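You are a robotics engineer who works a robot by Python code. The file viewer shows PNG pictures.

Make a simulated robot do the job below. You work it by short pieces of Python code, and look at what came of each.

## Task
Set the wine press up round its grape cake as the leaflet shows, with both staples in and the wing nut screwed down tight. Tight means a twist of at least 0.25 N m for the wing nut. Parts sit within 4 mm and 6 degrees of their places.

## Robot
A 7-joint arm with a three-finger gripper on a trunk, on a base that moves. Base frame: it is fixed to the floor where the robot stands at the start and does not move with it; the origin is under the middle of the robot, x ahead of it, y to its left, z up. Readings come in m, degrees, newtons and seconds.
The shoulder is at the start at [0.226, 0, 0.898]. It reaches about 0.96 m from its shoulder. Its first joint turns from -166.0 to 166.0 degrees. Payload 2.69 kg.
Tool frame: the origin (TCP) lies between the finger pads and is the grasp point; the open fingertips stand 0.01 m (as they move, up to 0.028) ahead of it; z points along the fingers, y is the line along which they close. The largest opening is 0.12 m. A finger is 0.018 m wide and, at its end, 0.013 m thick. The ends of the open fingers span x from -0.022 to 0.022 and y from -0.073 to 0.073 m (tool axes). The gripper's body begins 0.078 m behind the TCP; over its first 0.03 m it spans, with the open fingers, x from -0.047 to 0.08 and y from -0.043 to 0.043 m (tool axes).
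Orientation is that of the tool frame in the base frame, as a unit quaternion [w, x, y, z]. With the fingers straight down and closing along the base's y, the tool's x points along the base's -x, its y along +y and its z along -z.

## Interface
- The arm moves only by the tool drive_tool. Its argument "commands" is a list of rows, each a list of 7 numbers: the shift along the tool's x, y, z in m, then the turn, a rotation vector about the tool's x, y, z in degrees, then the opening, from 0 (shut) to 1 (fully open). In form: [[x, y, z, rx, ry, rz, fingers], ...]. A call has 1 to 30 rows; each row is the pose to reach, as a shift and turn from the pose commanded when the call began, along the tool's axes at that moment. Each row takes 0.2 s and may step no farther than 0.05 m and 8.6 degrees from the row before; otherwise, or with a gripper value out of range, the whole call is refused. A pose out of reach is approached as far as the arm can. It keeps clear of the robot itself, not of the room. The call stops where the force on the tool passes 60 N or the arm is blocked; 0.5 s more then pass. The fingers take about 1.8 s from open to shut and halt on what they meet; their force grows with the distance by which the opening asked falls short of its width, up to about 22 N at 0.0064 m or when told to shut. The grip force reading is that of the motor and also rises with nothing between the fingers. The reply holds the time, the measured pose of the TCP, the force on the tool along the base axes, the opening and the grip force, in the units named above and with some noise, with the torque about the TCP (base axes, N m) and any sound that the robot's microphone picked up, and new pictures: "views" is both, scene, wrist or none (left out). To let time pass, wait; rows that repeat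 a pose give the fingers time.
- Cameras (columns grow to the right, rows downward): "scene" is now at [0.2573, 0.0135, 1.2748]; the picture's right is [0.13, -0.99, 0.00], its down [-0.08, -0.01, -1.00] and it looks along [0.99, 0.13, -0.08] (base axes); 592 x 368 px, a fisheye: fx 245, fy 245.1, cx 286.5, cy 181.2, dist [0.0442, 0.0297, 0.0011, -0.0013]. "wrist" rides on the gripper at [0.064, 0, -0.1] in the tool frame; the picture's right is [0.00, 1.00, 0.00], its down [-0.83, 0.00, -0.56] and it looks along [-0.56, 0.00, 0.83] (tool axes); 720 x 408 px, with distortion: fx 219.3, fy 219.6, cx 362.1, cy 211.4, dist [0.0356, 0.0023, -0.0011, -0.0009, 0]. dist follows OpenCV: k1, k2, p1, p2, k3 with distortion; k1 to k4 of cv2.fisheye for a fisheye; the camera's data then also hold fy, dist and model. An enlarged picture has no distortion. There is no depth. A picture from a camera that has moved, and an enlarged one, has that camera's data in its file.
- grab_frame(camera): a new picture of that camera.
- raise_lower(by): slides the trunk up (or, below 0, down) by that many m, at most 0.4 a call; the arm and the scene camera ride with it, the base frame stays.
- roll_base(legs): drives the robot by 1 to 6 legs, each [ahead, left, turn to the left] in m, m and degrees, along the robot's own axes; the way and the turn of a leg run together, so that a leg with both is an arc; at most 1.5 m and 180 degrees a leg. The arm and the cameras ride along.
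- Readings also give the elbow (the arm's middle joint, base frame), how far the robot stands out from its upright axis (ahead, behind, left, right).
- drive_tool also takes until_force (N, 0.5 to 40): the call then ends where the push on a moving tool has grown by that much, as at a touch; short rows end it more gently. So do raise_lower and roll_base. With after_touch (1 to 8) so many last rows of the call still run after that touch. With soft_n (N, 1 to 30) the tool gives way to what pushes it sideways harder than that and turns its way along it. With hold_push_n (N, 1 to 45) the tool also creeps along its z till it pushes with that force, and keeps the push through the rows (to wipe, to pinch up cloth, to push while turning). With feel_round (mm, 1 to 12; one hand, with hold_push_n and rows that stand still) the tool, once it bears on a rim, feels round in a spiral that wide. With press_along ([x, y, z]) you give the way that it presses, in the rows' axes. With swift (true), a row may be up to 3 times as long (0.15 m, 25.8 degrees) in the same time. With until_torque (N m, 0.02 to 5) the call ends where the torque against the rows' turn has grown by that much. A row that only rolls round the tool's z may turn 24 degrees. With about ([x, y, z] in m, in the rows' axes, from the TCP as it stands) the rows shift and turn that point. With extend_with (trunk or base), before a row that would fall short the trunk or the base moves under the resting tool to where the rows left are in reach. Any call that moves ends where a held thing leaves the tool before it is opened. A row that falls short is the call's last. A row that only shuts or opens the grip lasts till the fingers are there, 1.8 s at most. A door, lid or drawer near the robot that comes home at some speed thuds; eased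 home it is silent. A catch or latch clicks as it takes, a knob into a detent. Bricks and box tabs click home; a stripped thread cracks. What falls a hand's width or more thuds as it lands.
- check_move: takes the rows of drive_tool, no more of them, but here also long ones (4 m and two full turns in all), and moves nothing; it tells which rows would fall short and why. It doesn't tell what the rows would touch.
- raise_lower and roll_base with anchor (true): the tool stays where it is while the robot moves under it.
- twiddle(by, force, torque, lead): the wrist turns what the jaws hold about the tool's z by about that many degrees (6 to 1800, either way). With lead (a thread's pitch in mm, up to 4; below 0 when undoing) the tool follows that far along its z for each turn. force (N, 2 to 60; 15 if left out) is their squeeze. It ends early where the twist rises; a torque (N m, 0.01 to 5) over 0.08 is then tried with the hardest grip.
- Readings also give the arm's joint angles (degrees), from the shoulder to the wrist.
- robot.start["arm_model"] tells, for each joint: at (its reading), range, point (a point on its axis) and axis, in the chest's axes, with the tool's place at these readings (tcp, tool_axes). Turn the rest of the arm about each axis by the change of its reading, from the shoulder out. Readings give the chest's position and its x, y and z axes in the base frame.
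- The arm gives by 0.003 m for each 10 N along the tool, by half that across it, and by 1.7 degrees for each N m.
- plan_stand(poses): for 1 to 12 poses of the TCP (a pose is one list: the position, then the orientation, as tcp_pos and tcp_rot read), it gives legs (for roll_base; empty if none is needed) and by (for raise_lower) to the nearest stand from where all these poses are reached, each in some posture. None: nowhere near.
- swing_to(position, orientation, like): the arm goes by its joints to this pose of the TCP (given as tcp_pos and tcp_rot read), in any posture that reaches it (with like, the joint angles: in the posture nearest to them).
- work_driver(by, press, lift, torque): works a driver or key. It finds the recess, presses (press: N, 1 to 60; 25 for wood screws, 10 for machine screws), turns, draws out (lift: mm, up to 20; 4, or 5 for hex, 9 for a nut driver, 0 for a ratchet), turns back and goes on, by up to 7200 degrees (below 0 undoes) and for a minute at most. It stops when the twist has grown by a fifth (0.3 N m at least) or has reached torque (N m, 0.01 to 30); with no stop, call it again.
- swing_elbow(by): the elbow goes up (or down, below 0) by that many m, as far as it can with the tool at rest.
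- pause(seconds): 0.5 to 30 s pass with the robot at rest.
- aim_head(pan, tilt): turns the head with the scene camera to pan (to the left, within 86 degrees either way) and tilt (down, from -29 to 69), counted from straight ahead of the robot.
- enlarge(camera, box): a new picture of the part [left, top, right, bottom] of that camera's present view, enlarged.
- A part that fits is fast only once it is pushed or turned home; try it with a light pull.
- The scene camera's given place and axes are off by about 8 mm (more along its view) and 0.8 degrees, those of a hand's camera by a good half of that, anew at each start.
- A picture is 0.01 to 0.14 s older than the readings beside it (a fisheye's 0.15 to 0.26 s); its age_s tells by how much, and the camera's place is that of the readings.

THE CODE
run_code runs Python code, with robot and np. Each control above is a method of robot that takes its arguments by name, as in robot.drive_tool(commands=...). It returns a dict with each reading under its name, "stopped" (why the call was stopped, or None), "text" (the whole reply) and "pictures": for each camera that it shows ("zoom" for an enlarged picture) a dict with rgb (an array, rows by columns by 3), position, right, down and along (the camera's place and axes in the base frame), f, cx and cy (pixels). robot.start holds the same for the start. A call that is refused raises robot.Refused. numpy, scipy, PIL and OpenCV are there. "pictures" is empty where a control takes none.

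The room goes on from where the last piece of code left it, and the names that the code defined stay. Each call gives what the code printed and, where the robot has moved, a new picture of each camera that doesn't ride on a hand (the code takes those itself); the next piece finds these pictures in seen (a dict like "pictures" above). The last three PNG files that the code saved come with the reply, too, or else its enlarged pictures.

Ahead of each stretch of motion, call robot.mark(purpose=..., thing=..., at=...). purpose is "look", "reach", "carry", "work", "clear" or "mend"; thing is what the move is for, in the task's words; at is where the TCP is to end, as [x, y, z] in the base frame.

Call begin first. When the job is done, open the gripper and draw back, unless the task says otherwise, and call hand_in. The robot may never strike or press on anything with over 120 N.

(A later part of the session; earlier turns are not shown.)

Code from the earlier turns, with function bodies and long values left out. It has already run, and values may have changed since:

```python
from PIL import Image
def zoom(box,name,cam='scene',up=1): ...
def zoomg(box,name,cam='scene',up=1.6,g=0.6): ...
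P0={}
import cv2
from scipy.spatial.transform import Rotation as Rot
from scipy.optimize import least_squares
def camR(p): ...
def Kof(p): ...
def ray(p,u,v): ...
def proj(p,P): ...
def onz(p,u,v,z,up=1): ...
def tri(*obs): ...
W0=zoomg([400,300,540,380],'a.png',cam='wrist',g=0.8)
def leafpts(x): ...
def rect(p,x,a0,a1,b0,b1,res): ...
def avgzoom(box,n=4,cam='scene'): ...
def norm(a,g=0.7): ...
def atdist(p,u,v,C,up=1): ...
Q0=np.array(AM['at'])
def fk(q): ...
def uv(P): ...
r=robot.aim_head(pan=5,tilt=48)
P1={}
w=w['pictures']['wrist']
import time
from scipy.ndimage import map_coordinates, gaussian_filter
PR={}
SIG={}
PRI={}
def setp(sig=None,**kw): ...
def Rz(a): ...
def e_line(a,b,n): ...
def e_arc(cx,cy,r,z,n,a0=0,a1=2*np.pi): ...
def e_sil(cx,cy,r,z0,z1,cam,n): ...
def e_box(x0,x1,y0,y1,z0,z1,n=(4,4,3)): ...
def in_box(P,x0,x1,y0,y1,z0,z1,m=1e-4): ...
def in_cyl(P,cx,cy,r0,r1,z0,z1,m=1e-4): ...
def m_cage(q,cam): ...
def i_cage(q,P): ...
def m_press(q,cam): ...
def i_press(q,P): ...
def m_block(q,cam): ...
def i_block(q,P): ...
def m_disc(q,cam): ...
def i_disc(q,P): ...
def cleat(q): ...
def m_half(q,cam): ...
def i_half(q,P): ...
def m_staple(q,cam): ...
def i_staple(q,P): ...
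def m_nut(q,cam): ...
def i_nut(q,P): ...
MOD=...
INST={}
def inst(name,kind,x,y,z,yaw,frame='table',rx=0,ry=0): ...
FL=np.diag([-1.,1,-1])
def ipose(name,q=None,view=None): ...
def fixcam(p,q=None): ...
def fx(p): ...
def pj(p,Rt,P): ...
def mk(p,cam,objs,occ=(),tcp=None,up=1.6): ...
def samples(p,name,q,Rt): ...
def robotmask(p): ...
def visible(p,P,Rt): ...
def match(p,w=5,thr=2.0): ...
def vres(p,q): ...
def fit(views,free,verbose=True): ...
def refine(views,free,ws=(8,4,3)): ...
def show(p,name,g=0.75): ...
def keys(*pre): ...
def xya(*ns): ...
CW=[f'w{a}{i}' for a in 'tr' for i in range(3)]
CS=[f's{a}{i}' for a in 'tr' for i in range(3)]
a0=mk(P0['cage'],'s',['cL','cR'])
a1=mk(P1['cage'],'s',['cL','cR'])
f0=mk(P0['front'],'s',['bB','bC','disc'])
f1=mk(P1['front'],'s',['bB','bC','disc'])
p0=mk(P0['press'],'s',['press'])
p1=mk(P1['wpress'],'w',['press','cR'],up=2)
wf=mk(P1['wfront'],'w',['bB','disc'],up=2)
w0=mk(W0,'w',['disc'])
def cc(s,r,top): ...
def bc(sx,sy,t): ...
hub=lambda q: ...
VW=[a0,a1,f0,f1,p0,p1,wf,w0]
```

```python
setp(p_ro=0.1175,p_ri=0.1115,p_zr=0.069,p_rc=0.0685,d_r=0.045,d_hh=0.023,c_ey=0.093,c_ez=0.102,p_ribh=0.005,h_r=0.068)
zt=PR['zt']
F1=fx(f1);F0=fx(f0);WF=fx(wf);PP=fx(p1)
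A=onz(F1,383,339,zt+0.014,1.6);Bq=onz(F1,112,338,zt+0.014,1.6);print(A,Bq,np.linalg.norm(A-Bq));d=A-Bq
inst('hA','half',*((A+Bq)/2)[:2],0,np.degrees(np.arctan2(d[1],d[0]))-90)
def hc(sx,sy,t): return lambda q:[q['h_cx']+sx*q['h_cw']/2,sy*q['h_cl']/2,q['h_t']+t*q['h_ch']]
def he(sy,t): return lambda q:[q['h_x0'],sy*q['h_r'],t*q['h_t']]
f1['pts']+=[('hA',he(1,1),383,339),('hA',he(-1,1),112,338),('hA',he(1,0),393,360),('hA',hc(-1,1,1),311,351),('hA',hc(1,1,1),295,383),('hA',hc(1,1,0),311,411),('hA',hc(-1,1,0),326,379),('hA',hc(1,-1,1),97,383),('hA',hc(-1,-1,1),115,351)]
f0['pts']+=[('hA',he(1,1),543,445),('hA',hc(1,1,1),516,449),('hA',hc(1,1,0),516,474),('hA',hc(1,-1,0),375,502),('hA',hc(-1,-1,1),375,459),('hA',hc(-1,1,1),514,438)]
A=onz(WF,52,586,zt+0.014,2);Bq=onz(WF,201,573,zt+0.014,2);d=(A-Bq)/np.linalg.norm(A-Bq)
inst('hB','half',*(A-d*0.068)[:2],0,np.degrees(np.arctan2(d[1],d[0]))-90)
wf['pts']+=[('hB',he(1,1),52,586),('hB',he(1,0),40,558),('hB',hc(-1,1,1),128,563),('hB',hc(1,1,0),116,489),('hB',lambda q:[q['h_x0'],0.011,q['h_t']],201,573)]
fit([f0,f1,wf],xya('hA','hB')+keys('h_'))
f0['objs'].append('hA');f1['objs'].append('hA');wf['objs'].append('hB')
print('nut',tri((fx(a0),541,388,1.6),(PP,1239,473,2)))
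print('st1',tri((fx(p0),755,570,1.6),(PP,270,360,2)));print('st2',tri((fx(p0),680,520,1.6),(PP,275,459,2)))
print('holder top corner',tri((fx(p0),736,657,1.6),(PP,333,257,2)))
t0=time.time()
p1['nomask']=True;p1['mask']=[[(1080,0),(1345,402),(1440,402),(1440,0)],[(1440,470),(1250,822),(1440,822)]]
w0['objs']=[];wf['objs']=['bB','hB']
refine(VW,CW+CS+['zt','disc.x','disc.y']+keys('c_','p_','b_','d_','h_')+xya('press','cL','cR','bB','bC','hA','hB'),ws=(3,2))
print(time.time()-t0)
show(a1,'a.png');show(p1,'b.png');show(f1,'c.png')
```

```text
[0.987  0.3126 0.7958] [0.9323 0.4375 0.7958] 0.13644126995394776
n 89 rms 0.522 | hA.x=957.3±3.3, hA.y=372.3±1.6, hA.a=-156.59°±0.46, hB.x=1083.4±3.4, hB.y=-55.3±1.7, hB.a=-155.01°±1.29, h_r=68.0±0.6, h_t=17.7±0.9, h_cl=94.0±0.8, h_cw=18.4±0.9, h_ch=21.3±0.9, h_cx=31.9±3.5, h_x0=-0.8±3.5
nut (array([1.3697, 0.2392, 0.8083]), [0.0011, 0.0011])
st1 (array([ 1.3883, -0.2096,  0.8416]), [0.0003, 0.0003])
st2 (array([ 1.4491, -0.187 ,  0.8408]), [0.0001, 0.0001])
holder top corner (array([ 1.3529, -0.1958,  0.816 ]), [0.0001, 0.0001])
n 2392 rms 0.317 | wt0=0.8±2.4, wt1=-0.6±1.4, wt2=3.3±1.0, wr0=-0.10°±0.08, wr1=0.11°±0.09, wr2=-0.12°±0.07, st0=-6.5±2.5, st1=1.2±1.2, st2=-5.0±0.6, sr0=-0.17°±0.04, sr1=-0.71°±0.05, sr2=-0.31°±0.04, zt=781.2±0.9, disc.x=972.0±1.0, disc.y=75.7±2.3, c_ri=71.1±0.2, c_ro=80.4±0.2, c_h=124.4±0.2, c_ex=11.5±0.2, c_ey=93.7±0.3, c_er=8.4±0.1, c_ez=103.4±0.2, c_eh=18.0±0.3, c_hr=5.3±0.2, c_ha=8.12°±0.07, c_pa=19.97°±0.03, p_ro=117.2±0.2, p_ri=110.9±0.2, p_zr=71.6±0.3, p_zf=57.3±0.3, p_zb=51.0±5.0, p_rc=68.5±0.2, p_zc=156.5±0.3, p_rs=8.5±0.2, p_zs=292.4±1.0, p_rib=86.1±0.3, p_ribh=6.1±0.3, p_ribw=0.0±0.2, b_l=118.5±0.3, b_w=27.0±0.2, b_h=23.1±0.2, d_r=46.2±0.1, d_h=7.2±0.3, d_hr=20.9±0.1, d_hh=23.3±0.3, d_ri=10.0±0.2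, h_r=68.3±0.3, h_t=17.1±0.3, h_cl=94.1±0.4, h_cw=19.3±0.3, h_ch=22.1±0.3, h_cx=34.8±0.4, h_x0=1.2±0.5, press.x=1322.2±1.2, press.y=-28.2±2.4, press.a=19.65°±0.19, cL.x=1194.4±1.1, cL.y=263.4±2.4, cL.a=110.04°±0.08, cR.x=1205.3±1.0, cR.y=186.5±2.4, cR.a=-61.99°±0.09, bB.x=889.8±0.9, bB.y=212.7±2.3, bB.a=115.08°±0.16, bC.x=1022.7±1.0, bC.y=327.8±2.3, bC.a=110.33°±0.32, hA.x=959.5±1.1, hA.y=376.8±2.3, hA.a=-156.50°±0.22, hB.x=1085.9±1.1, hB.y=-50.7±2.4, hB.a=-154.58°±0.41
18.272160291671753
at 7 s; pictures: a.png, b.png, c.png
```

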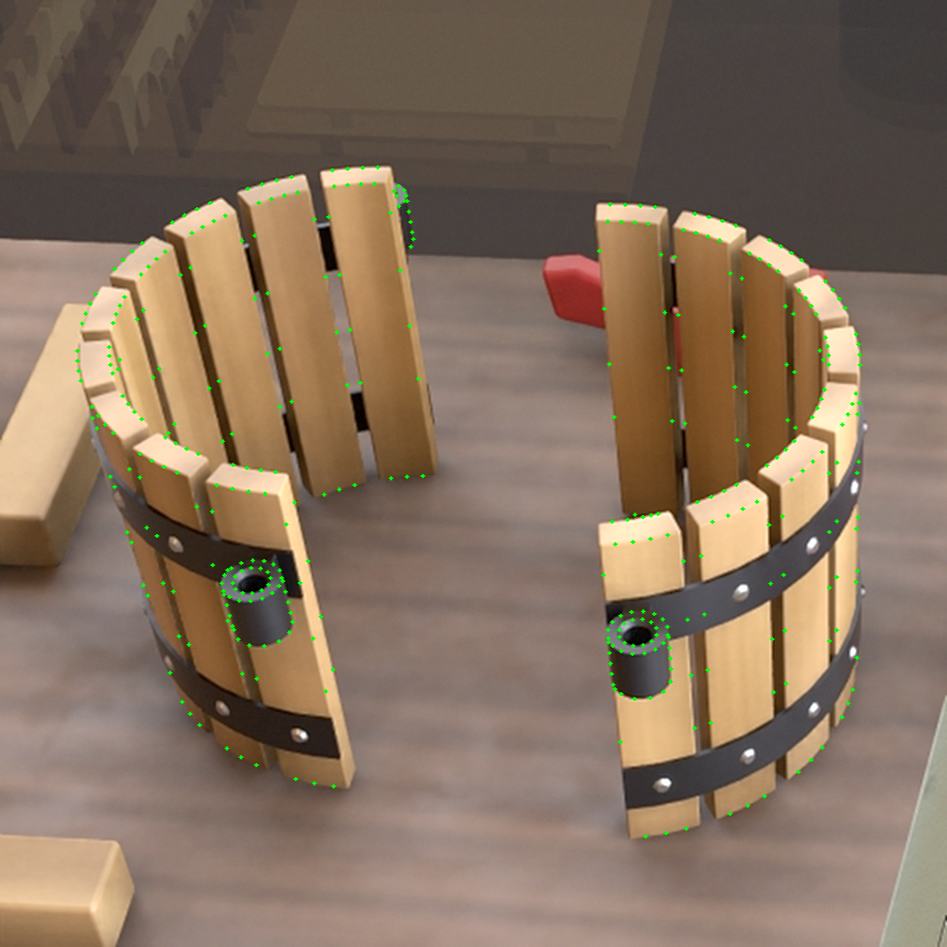

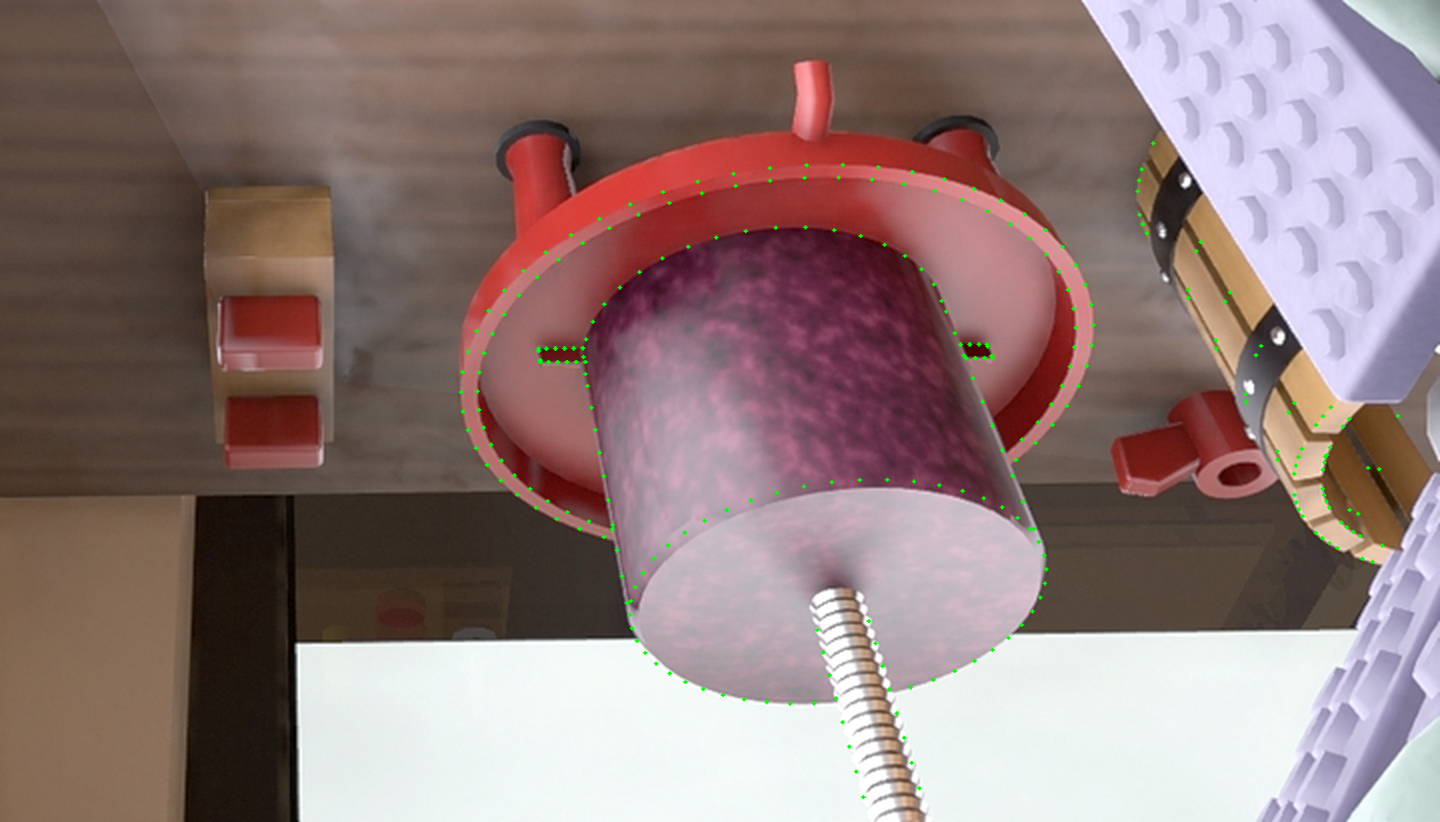

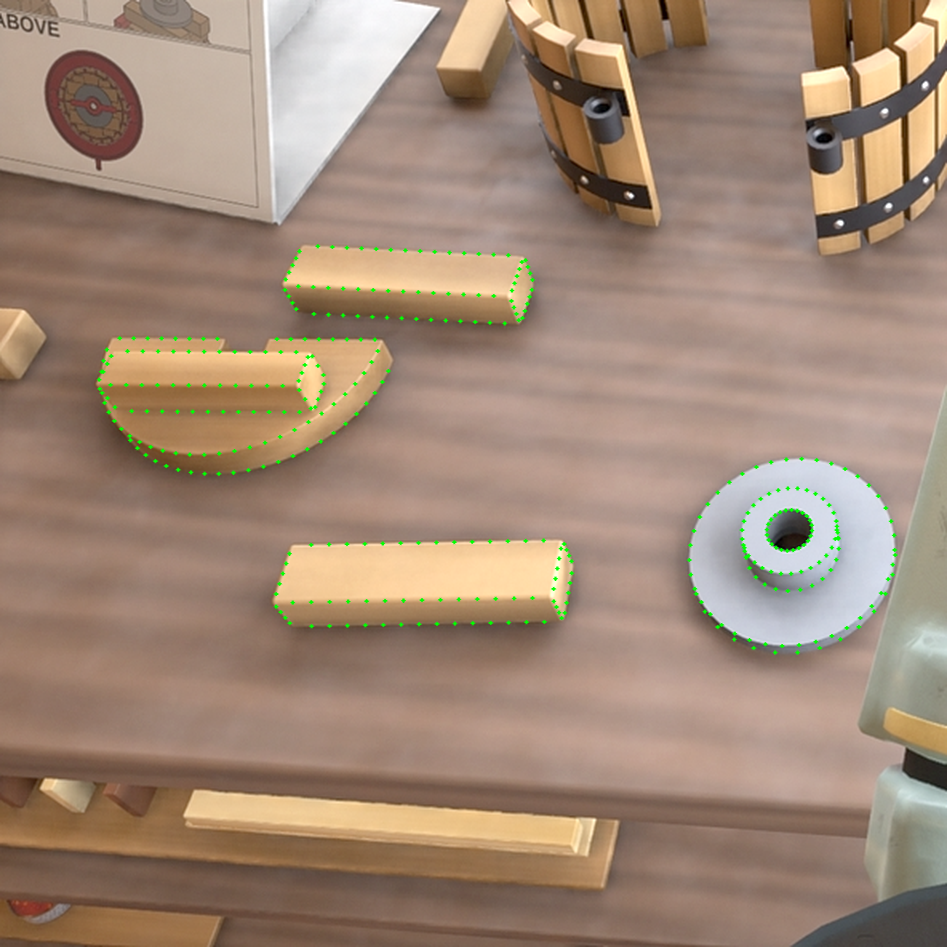

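```python
setp(0.005,p_rt=0.066)
def m_press(q,cam):
    o=[e_arc(0,0,q['p_ro'],q['p_zr'],60),e_arc(0,0,q['p_ri'],q['p_zr'],60),e_arc(0,0,q['p_rc'],q['p_zf'],40),e_arc(0,0,q['p_rt'],q['p_zc'],50)]
    o+=e_sil(0,0,q['p_rc'],q['p_zf'],q['p_zc']-0.008,cam,10)+e_sil(0,0,q['p_rs'],q['p_zc'],q['p_zs']-0.008,cam,16)
    for s in (-1,1):
        o+=e_box(-q['p_ribw'],q['p_ribw'],s*0.069,s*q['p_rib'],q['p_zf'],q['p_zf']+q['p_ribh'],(1,5,2))
    return o
MOD['press']=(m_press,i_press);PR['p_ribw']=0.001;PR['p_ribh']=0.005
q=Q0.copy();q[3]=147;pts=fk(q)[2];print('min reach',np.linalg.norm(pts[5]-pts[1]))
print('edge',uv(onz(fx(f1),400,772,PR['zt'],1.6)),'back',uv(onz(fx(p1),400,494,PR['zt'],2)))
LOG=[]
def brief(r):
    print(f"t={r.get('time')} pos={r.get('tcp_pos')} F={r.get('force')} T={r.get('ft_torque')} w={r.get('grip_width')} gf={r.get('gripper_force')} q={r.get('joint angles')} elbow={r.get('elbow')} stopped={r['stopped']}")
    std=('time','tcp_pos','tcp_rot','force:','ft_torque','grip_width','gripper_force','joint angles','elbow','trunk travel','robot x','stands out','chest','head pan')
    ex=[l for l in r['text'].split('\n') if not l.startswith(std)]
    if ex: print('  ',ex)
def quatR(q): return Rot.from_quat([q[1],q[2],q[3],q[0]]).as_matrix()
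def log(r):
    p=robot.grab_frame(camera='wrist')['pictures']['wrist'];R=quatR(r['tcp_rot'])
    LOG.append((R.T@(p['position']-np.array(r['tcp_pos'])),R.T@camR(p)));return p
robot.mark(purpose='reach',thing='cage half',at=[0.969,-0.364,1.146])
r=robot.roll_base(legs=[[0.043,-0.012,0]]);print(r['text']);p=log(r);print(p['position'],p['right'],p['along'])
r=robot.pause(seconds=0.5);print(r['text']);p=log(r);print(p['position'],p['right'],p['along'])
print(LOG)
```

```text
min reach 0.27214162210127685
edge [ 0.8342 -0.1003  0.7812] back [ 1.4299 -0.585   0.7812]
time: 8.0
tcp_pos: [0.9683, -0.3625, 1.1454]
tcp_rot: [0.0, -0.159, 0.987, 0.0]
force: [0.5, -1.5, 0.2]
ft_torque: [-0.01, 0.03, -0.02]
grip_width: 0.1199
gripper_force: 0.1
joint angles: [5.0, 115.3, 48.0, 110.2, 47.8, 114.9, 45.3]
elbow: [1.0854, -0.0675, 1.2077]
trunk travel left (down, up): [-0.61, 0.003]
robot x, y, heading: [0.559, -0.1869, 18.3]
stands out: [0.614, 0.306, 0.306, 0.379]
chest position: [0.6768, -0.1461, 1.0331]
chest axes: [[0.9492, 0.3147, -0.0004], [-0.3147, 0.9492, 0.0001], [0.0004, 0.0, 1.0]]
head pan, tilt: [5.0, 47.9]
[ 0.9073 -0.3835  1.2449] [-0.3185  0.9479  0.0004] [ 0.5279  0.1777 -0.8305]
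time: 8.5
tcp_pos: [0.9681, -0.3625, 1.1456]
tcp_rot: [0.0, -0.159, 0.987, 0.0]
force: [0.1, -0.6, 0.4]
mean force: [-0.53, 0.11, -0.06]
ft_torque: [0.02, -0.02, -0.03]
grip_width: 0.1199
gripper_force: 0.2
joint angles: [5.0, 115.3, 48.0, 110.1, 47.8, 114.9, 45.3]
elbow: [1.0841, -0.0689, 1.2066]
trunk travel left (down, up): [-0.61, 0.003]
robot x, y, heading: [0.5592, -0.1869, 18.3]
stands out: [0.613, 0.306, 0.306, 0.379]
chest position: [0.6766, -0.1461, 1.0332]
chest axes: [[0.9492, 0.3147, 0.0001], [-0.3147, 0.9492, 0.0], [-0.0001, 0.0, 1.0]]
head pan, tilt: [5.0, 47.9]
[ 0.907  -0.3835  1.2451] [-0.3185  0.9479  0.0003] [ 0.5282  0.1777 -0.8303]
[(array([ 0.0645, -0.0008, -0.0995]), array([[ 0.0047, -0.8305, -0.557 ],
       [ 1.    ,  0.0037,  0.0029],
       [-0.0004, -0.557 ,  0.8305]])), (array([ 0.0646, -0.0007, -0.0995]), array([[ 0.0047, -0.8303, -0.5573],
       [ 1.    ,  0.0037,  0.0029],
       [-0.0003, -0.5573,  0.8303]]))]
at 8 s; pictures: scene
```

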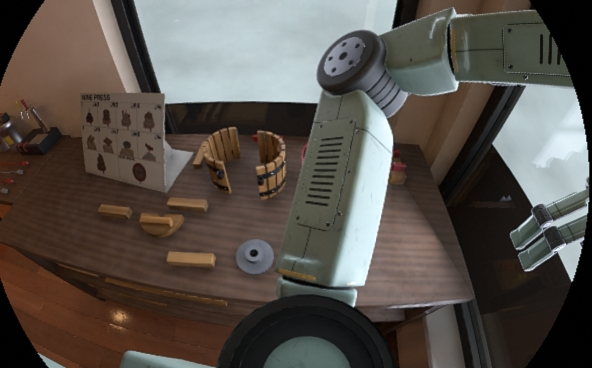

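```python
from scipy.interpolate import PchipInterpolator
LOG.append((np.array([0.0635,0.0001,-0.0988]),quatR(robot.start['tcp_rot']).T@camR(W0)))
LOG.append((quatR([0,-0.159,0.987,0]).T@(np.array([0.8633,-0.3864,1.2462])-[0.9243,-0.3662,1.1468]),quatR([0,-0.159,0.987,0]).T@camR(p1)))
def mount(): return np.mean([l[0] for l in LOG],0),Rot.from_matrix([l[1] for l in LOG]).mean().as_matrix()
def tcp():
    p=robot.grab_frame(camera='wrist')['pictures']['wrist'];m,M=mount();R=camR(p)@M.T;return R,np.array(p['position'])-R@m
def RY(Y,pitch=0,roll=0):
    # yaw Y of the way the camera looks; pitch>0 leans the wrist toward the way the camera looks; roll>0 leans it toward -y
    return Rot.from_euler('ZYX',[Y,pitch,roll],degrees=True).as_matrix()@FL
ST={'Y':18.3,'g':1.0}
def state():
    R,t=tcp();e=Rot.from_matrix(R@FL).as_euler('ZYX',degrees=True);e[0]+=360*np.round((ST['Y']-e[0])/360);return np.r_[t,e,ST['g']]
def path(wps,step=0.04,ang=7.8,blend=0.05,ease=True,s0=None):
    s0=state() if s0 is None else s0;W=[s0]
    for w_ in wps:
        s=W[-1].copy()
        if 'p' in w_: s[:3]=w_['p']
        if 'd' in w_: s[:3]+=w_['d']
        for k,i in (('Y',3),('pitch',4),('roll',5),('g',6)):
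            if k in w_: s[i]=w_[k]
        W.append(s)
    D=[W[0]];cur=W[0]
    for i in range(1,len(W)):
        if i<len(W)-1:
            l0=np.linalg.norm(W[i][:3]-W[i-1][:3])+1e-9;l1=np.linalg.norm(W[i+1][:3]-W[i][:3])+1e-9;b=wps[i-1].get('b',blend)
            A=W[i]+(W[i-1]-W[i])*min(0.5,b/l0);B=W[i]+(W[i+1]-W[i])*min(0.5,b/l1)
            D+=[cur+(A-cur)*t for t in np.linspace(0,1,30)[1:]]+[(1-t)**2*A+2*t*(1-t)*W[i]+t*t*B for t in np.linspace(0,1,30)[1:]];cur=B
        else: D+=[cur+(W[i]-cur)*t for t in np.linspace(0,1,30)[1:]]
    D=np.array(D);dd=np.diff(D,axis=0)
    c=np.r_[0,np.cumsum(np.maximum.reduce([np.linalg.norm(dd[:,:3],axis=1)/step,np.linalg.norm(dd[:,3:6],axis=1)/ang,abs(dd[:,6])/0.11])+1e-9)]
    n=max(1,int(np.ceil(c[-1])));v=np.ones(n)
    if ease and c[-1]>2: v=np.r_[0.5,np.ones(max(1,int(np.ceil(c[-1]-1.45)))),0.65,0.3]
    tt=np.cumsum(v)/v.sum()*c[-1]
    return s0,np.array([np.interp(tt,c,D[:,k]) for k in range(7)]).T
def rows(s0,S):
    R0=RY(*s0[3:6]);o=[];prev=np.zeros(3)
    for s in S:
        rv=np.degrees(Rot.from_matrix(R0.T@RY(*s[3:6])).as_rotvec());n=np.linalg.norm(rv)
        if n>1e-6:
            alt=rv*(n-360)/n
            if np.linalg.norm(alt-prev)<np.linalg.norm(rv-prev): rv=alt
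        prev=rv;o.append([round(float(x),5) for x in np.r_[R0.T@(s[:3]-s0[:3]),rv,np.clip(s[6],0,1)]])
    return o
def go(*wps,check=False,step=0.04,ang=7.8,blend=0.05,ease=True,hold=0,**kw):
    s0,S=path(wps,step,ang,blend,ease)
    if hold: S=np.vstack([S]+[S[-1:]]*hold)
    rw=rows(s0,S)
    if len(rw)>30: raise Exception(f'{len(rw)} rows')
    c=robot.check_move(commands=rw)['text']
    if check or 'every row is in reach' not in c:
        print(len(rw),c)
        if check: return S
        raise Exception('out of reach')
    r=robot.drive_tool(commands=rw,**kw);ST['Y']=S[-1,3];ST['g']=S[-1,6];ST['r']=r;log(r);brief(r);s=state();print('   at',s[:6],'err',np.round((s-S[-1])[:6]*[1e3,1e3,1e3,1,1,1],1));return r
def grip(g,**kw):
    r=robot.drive_tool(commands=[[0,0,0,0,0,0,g]]*2,**kw);ST['g']=g;ST['r']=r;log(r);brief(r);return r
def L2W(name,loc): R,t=ipose(name);return R@np.array(loc,float)+t
def yaw(name): return np.degrees(PR[name+'.a'])
def mark(purpose,thing,at): robot.mark(purpose=purpose,thing=thing,at=[round(float(x),4) for x in at])
def snap(cam,P,objs,occ=(),margin=8,name=None,box=None,up=None,minw=0):
    full=robot.grab_frame(camera=cam)['pictures'][cam];H,W=full['rgb'].shape[:2]
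    if box is None:
        full['cam']=cam[0];full['R0']=camR(full);xy=proj(fx(full),P);lo=xy.min(0)-margin;hi=xy.max(0)+margin
        box=[int(max(0,lo[0])),int(max(0,lo[1])),int(min(W,hi[0])),int(min(H,hi[1]))]
    p=robot.enlarge(camera=cam,box=box)['pictures']['zoom'];mk(p,cam[0],objs,occ,tcp(),up or (2 if cam=='wrist' else 1.6))
    if name: show(p,name)
    return p
def around(name,view=None):
    R,t=ipose(name,PR,{'tcp':tcp()});return np.vstack([e[0] for e in MOD[INST[name][0]][0](PR,np.array([1.,0,1]))])@R.T+t
def wfull(name='c.png'):
    w=robot.grab_frame(camera='wrist')['pictures']['wrist'];Image.fromarray(norm(w['rgb'].astype(float),0.8)).resize((1440,816),Image.LANCZOS).save(name);w['cam']='w';w['R0']=camR(w);return w
a2=snap('scene',np.vstack([around('cL'),around('cR')]),['cL','cR']);a2['nomask']=True
P2A=snap('scene',None,[],box=[90,190,215,280])
G=L2W('cR',[0.0757,0,PR['c_h']+0.008]);print(G)
mark('reach','cage half',G)
Yg=yaw('cR')-90+360
wp=[dict(p=[1.11,-0.05,1.13],Y=140,g=0.55,pitch=0,roll=0,b=0.15),dict(p=G+[0,0,0.055],Y=Yg,g=0.33)]
S=go(*wp,check=True);print(S[::3])
```

```text
[1.2409 0.1197 0.9137]
26 every row is in reach
[[  0.9725  -0.353    1.1454  22.1837  -0.0636   0.0023   0.9857]
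 [  0.9997  -0.2931   1.1423  45.4611  -0.051    0.0019   0.8996]
 [  1.0268  -0.2333   1.1393  68.7384  -0.0385   0.0014   0.8135]
 [  1.0541  -0.1734   1.1361  92.0157  -0.026    0.001    0.7275]
 [  1.0832  -0.1137   1.1272 115.293   -0.0148   0.0005   0.6426]
 [  1.1158  -0.0544   1.108  138.5704  -0.0061   0.0002   0.5599]
 [  1.1532   0.0044   1.0747 161.8477  -0.0008   0.       0.48  ]
 [  1.1968   0.0626   1.023  185.125    0.       0.       0.404 ]
 [  1.2364   0.1139   0.9742 205.6867   0.       0.       0.3375]]
at 8 s; pictures: scene, 076_zoom.png, 079_zoom.png
```

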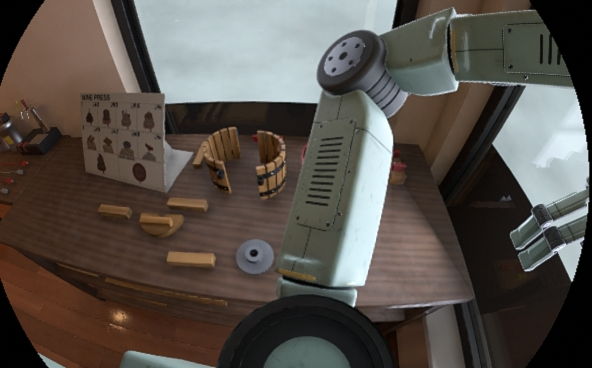

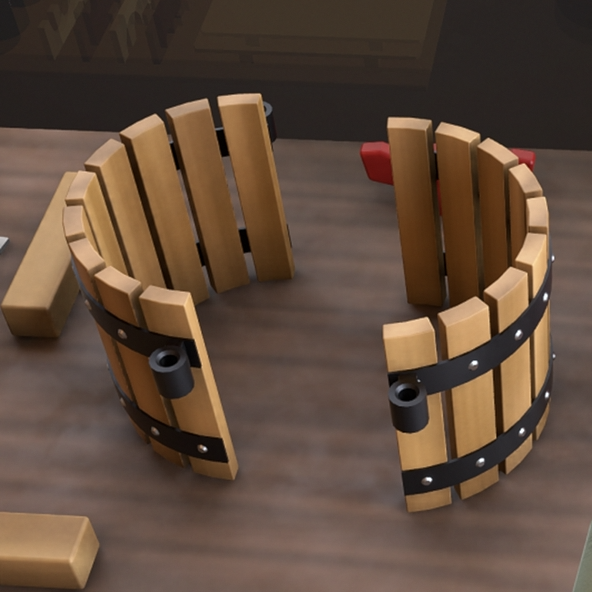

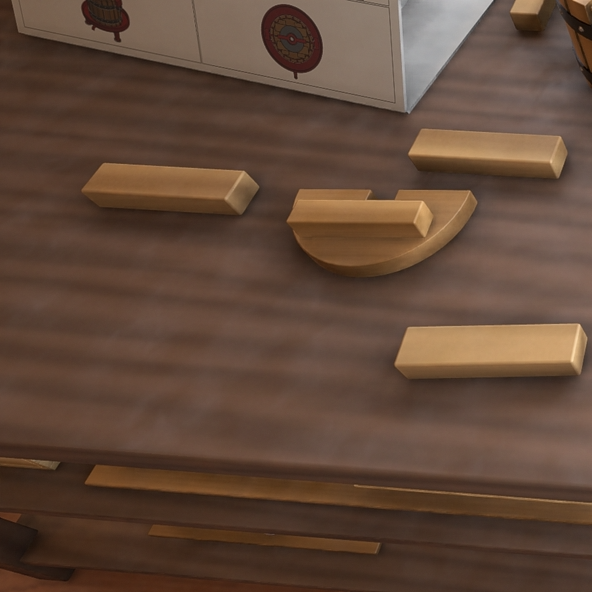

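```python
r=go(*wp)
w=wfull('a.png')
w3=snap('wrist',around('cR'),['cR'],name='b.png')
R,t=tcp()
s3=snap('scene',np.vstack([around('cR'),around('press'),t+[0,0,0.2]]),['cR','press'],name='c.png')
```

```text
t=14.3 pos=[1.2395, 0.1173, 0.9684] F=[0.0, 1.1, 0.5] T=[0.02, -0.03, -0.04] w=0.0397 gf=0.0 q=[-56.7, 106.9, 80.9, 92.3, 72.6, 98.0, -47.9] elbow=[0.8924, 0.2089, 1.1455] stopped=None
   ["joints allow a turn about the tool's z of: [220.0, -130.0]"]
   at [  1.2385   0.1177   0.968  208.0679   0.0122   0.0535] err [-2.4 -2.  -0.6  0.1  0.   0.1]
at 14 s; pictures: scene, a.png, b.png, c.png
```

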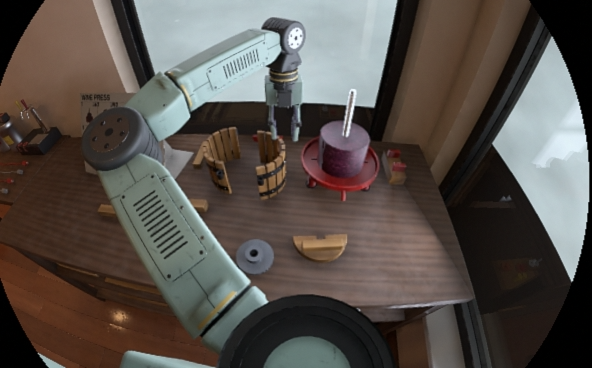

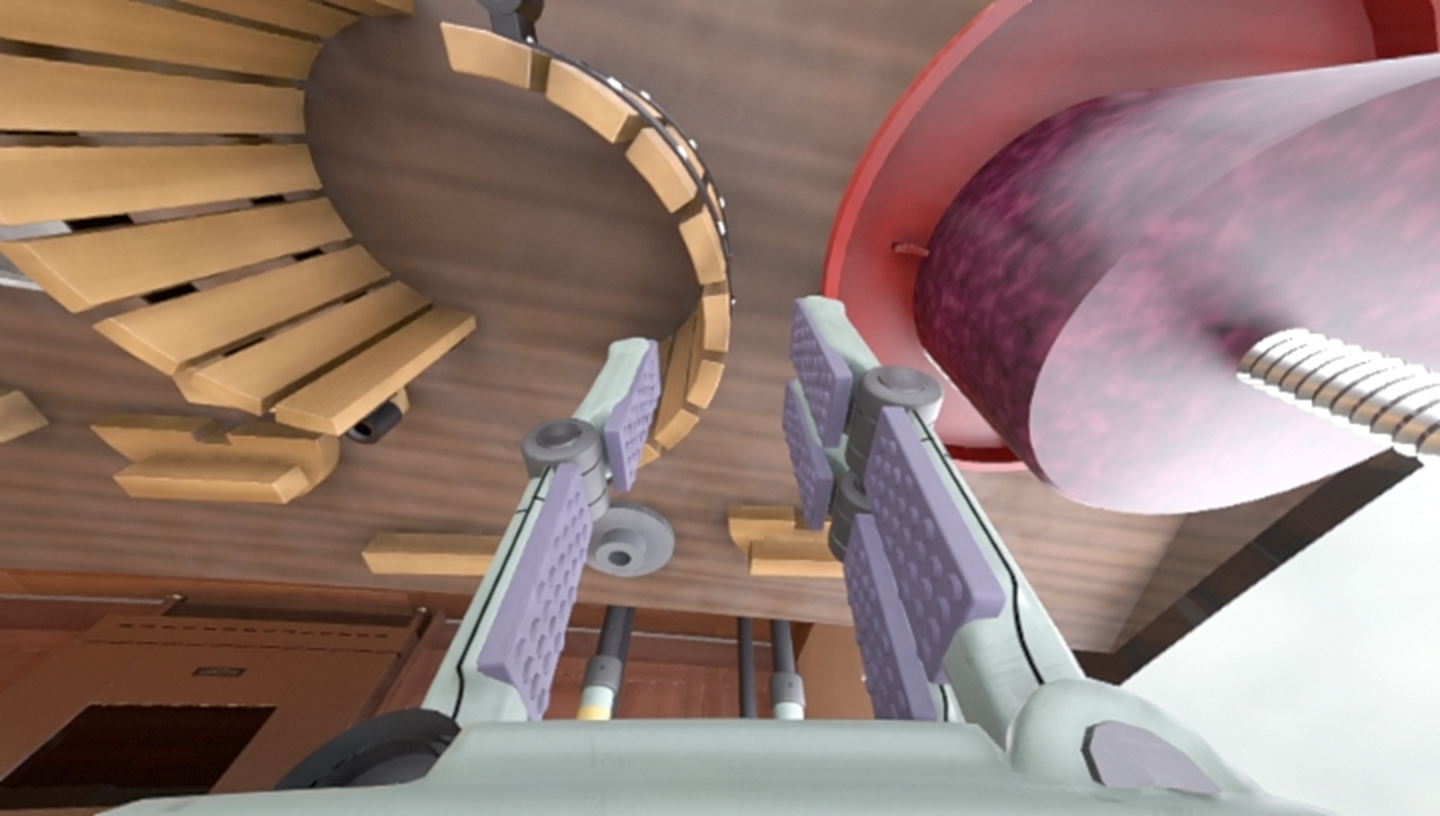

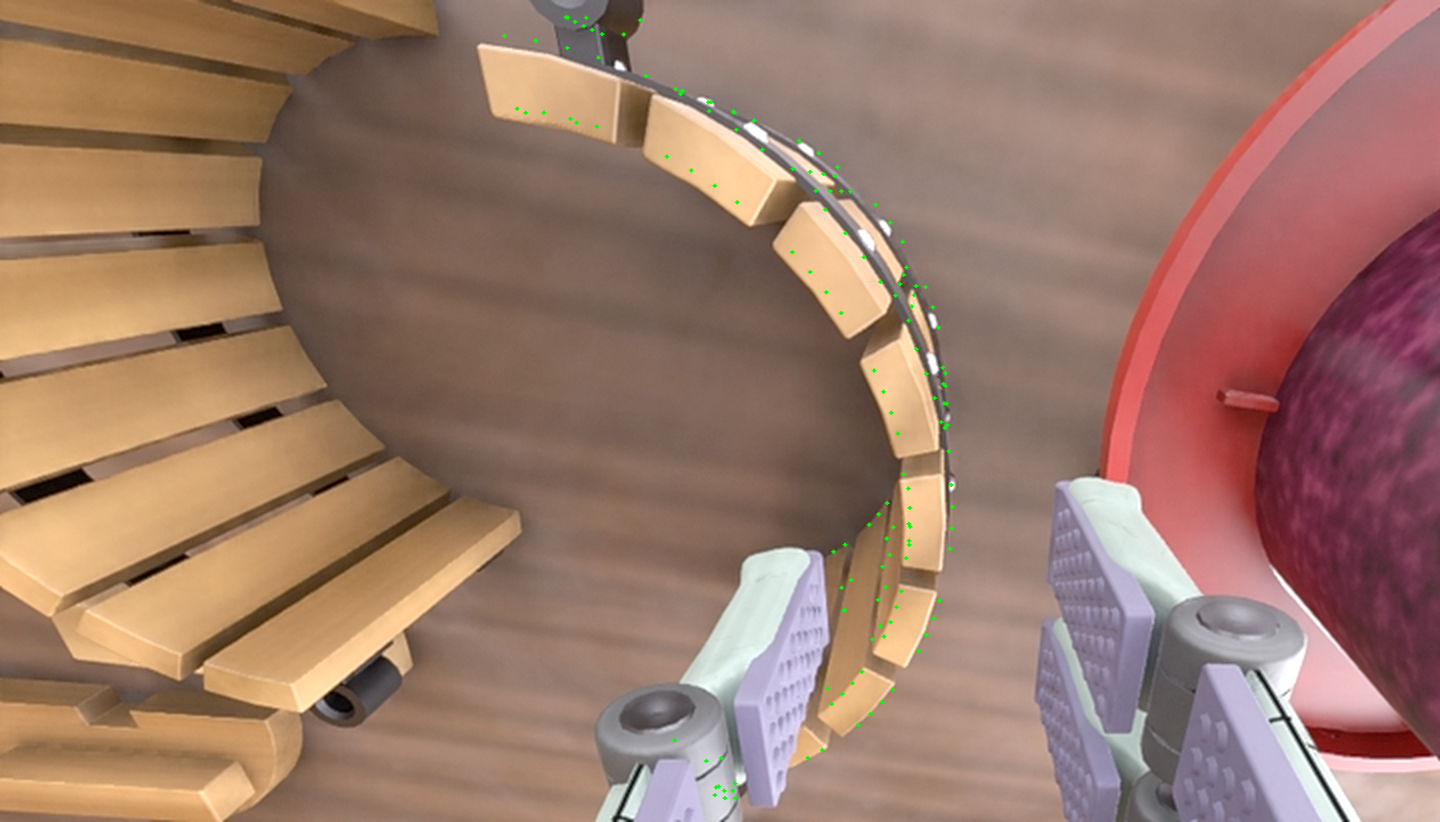

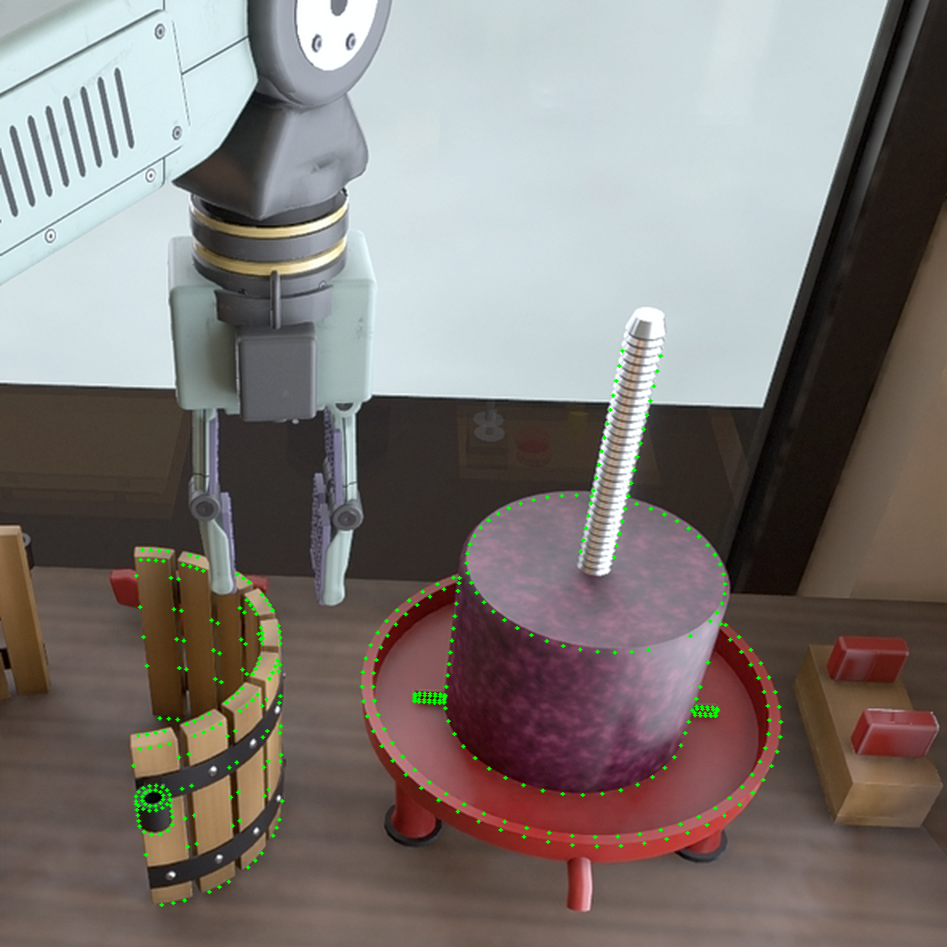

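```python
class Trk(dict):
    def __getitem__(s,k): s.used.add(k);return dict.__getitem__(s,k)
JIT={}
def jit(p):
    key=(p['cam'],)+tuple(np.round(p['position'],4))+tuple(np.round(p['along'],4))
    if key not in JIT:
        n=f'j{len(JIT)}:';JIT[key]=n
        for i in range(3): setp(0.0005,**{n+f't{i}':0});setp(0.001,**{n+f'r{i}':0})
    p['jit']=JIT[key];return JIT[key]
def fixcam(p,q=None):
    q=PR if q is None else q;c=p['cam'];j=p.get('jit') or jit(p);R=p['R0'];t=np.array(p['position'])+R@[q[c+f't{i}']+q[j+f't{i}'] for i in range(3)]
    return R@Rot.from_rotvec([q[c+f'r{i}']+q[j+f'r{i}'] for i in range(3)]).as_matrix(),t
SD={}
def fit(views,free,verbose=True,usejit=True):
    free=list(dict.fromkeys(free));nf=len(free)
    if usejit: free+=list(dict.fromkeys(jit(p)+f'{a}{i}' for p in views for a in 'tr' for i in range(3)))
    for p in views: jit(p)
    sg=np.array([SIG[k] for k in free]);pr_=np.array([PRI[k] for k in free]);idx={k:i for i,k in enumerate(free)}
    def cost(q): return sum(float((vres(p,q)**2).sum()) for p in views)+(((np.array([q[k] for k in free])-pr_)/sg)**2).sum()
    c0=cost(PR)
    for it in range(15):
        x=np.array([PR[k] for k in free]);H=np.diag(1/sg**2);g=(x-pr_)/sg**2;N=0
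        for p in views:
            q=Trk(PR);q.used=set();r0=vres(p,q);ks=[k for k in q.used if k in idx];q=dict(PR);J=[];N+=len(r0)
            if not len(r0) or not ks: continue
            for k in ks: q[k]+=1e-6;J.append((vres(p,q)-r0)/1e-6);q[k]=PR[k]
            J=np.array(J);ii=[idx[k] for k in ks];H[np.ix_(ii,ii)]+=J@J.T;g[ii]+=J@r0
        d=-np.linalg.solve(H,g)
        for al in (1,0.5,0.2,0.05):
            q=dict(PR);q.update(zip(free,x+al*d));c=cost(q)
            if c<c0: break
        if c>=c0: break
        PR.update(q);done=c0-c<1e-4*c0;c0=c
        if done: break
    sd=np.sqrt(np.diag(np.linalg.inv(H)));SD.update(zip(free,sd))
    if verbose: print('n',N,'rms',round(float(np.sqrt(c0/max(N,1))),3),'|',', '.join((f'{k}={np.degrees(PR[k]):.2f}°±{np.degrees(e):.2f}' if (k.endswith(('.a','.rx','.ry','_ha','_pa')) or k[:2] in('wr','sr')) else f'{k}={PR[k]*1e3:.1f}±{e*1e3:.1f}') for k,e in zip(free[:nf],sd)))
w3['objs']=['cR','cL','press','hA'];w3['mask']=[[(590,680),(740,680),(750,822),(590,822)],[(1130,590),(1310,590),(1360,822),(1110,822)]]
w3b=snap('wrist',None,['press'],box=[405,20,700,270])
w3c=snap('wrist',None,['disc','hB','bB'],box=[170,230,440,310])
s3p=snap('scene',around('press'),['press']);s3p['nomask']=True
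s3h=snap('scene',np.vstack([around('hB'),around('disc')]),['hB','disc']);s3h['nomask']=True
s3s=snap('scene',None,[],box=[370,140,420,190]);s3s['nomask']=True
s3g=snap('scene',None,[],box=[250,70,325,150]);s3g['nomask']=True
VW=[a0,a1,a2,f0,f1,p0,p1,wf,w0,w3,w3b,w3c,s3p,s3h]
ALL=lambda:CW+CS+['zt','disc.x','disc.y']+keys('c_','p_','b_','d_','h_')+xya('press','cL','cR','bB','bC','hA','hB')
for p in VW: match(p,6 if p in [] or any(p is k for k in (w3,w3b,w3c)) else 3)
fit(VW,CW+CS+['zt','disc.x','disc.y','p_rt']+xya('press','cL','cR','bB','bC','hA','hB'))
t0=time.time();refine(VW,ALL(),ws=(3,2));print(time.time()-t0)
show(w3,'a.png');show(w3b,'b.png');show(s3g,'c.png')
```

```text
n 4009 rms 0.385 | wt0=1.3±0.6, wt1=-0.6±0.7, wt2=3.0±0.8, wr0=-0.02°±0.05, wr1=0.15°±0.06, wr2=-0.12°±0.07, st0=-8.4±0.8, st1=2.2±0.9, st2=-5.4±0.8, sr0=-0.18°±0.04, sr1=-0.61°±0.07, sr2=-0.27°±0.05, zt=781.3±0.9, disc.x=970.6±0.5, disc.y=76.3±0.4, p_rt=65.7±0.2, press.x=1320.7±0.4, press.y=-28.0±0.5, press.a=19.37°±0.15, cL.x=1193.2±0.6, cL.y=263.3±0.5, cL.a=109.94°±0.09, cR.x=1204.1±0.6, cR.y=186.7±0.5, cR.a=-62.13°±0.09, bB.x=888.8±0.6, bB.y=213.4±0.5, bB.a=115.01°±0.15, bC.x=1021.8±0.7, bC.y=328.2±0.5, bC.a=110.22°±0.32, hA.x=958.8±0.8, hA.y=377.1±0.5, hA.a=-156.66°±0.18, hB.x=1084.5±0.4, hB.y=-50.2±0.4, hB.a=-154.51°±0.19
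n 3983 rms 0.299 | wt0=1.3±0.6, wt1=-0.8±0.7, wt2=3.0±1.2, wr0=-0.04°±0.05, wr1=0.17°±0.06, wr2=-0.11°±0.07, st0=-8.2±0.8, st1=2.6±1.0, st2=-4.9±1.3, sr0=-0.18°±0.05, sr1=-0.63°±0.07, sr2=-0.27°±0.05, zt=781.2±0.9, disc.x=970.6±0.5, disc.y=76.1±0.5, c_ri=71.2±0.1, c_ro=80.5±0.2, c_h=124.2±0.2, c_ex=11.7±0.1, c_ey=93.9±0.2, c_er=8.4±0.1, c_ez=103.4±0.2, c_eh=18.0±0.2, c_hr=5.3±0.1, c_ha=8.10°±0.04, c_pa=19.94°±0.03, p_ro=116.9±0.2, p_ri=110.8±0.2, p_zr=71.5±0.2, p_zf=57.3±0.2, p_zb=51.0±5.0, p_rc=68.8±0.1, p_zc=157.5±0.3, p_rs=8.6±0.1, p_zs=292.0±1.1, p_rib=85.8±0.2, p_ribh=5.8±0.2, p_ribw=0.3±0.1, b_l=118.4±0.3, b_w=27.0±0.2, b_h=23.0±0.2, d_r=46.1±0.1, d_h=7.4±0.2, d_hr=21.0±0.1, d_hh=23.5±0.2, d_ri=10.1±0.1, h_r=68.3±0.2, h_t=17.1±0.2, h_cl=94.1±0.3, h_cw=19.4±0.2, h_ch=21.8±0.2, h_cx=34.9±0.3, h_x0=1.4±0.3, p_rt=66.0±0.1, press.x=1320.4±0.6, press.y=-28.0±0.6, press.a=19.30°±0.12, cL.x=1193.2±0.7, cL.y=263.1±0.8, cL.a=109.97°±0.09, cR.x=1204.0±0.6, cR.y=186.7±0.7, cR.a=-62.14°±0.09, bB.x=888.8±0.7, bB.y=213.2±0.7, bB.a=115.03°±0.15, bC.x=1021.9±0.7, bC.y=328.0±0.9, bC.a=110.22°±0.32, hA.x=958.9±0.8, hA.y=377.0±0.9, hA.a=-156.66°±0.19, hB.x=1084.5±0.5, hB.y=-50.1±0.4, hB.a=-154.46°±0.19
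12.551656723022461
at 14 s; pictures: a.png, b.png, c.png
```

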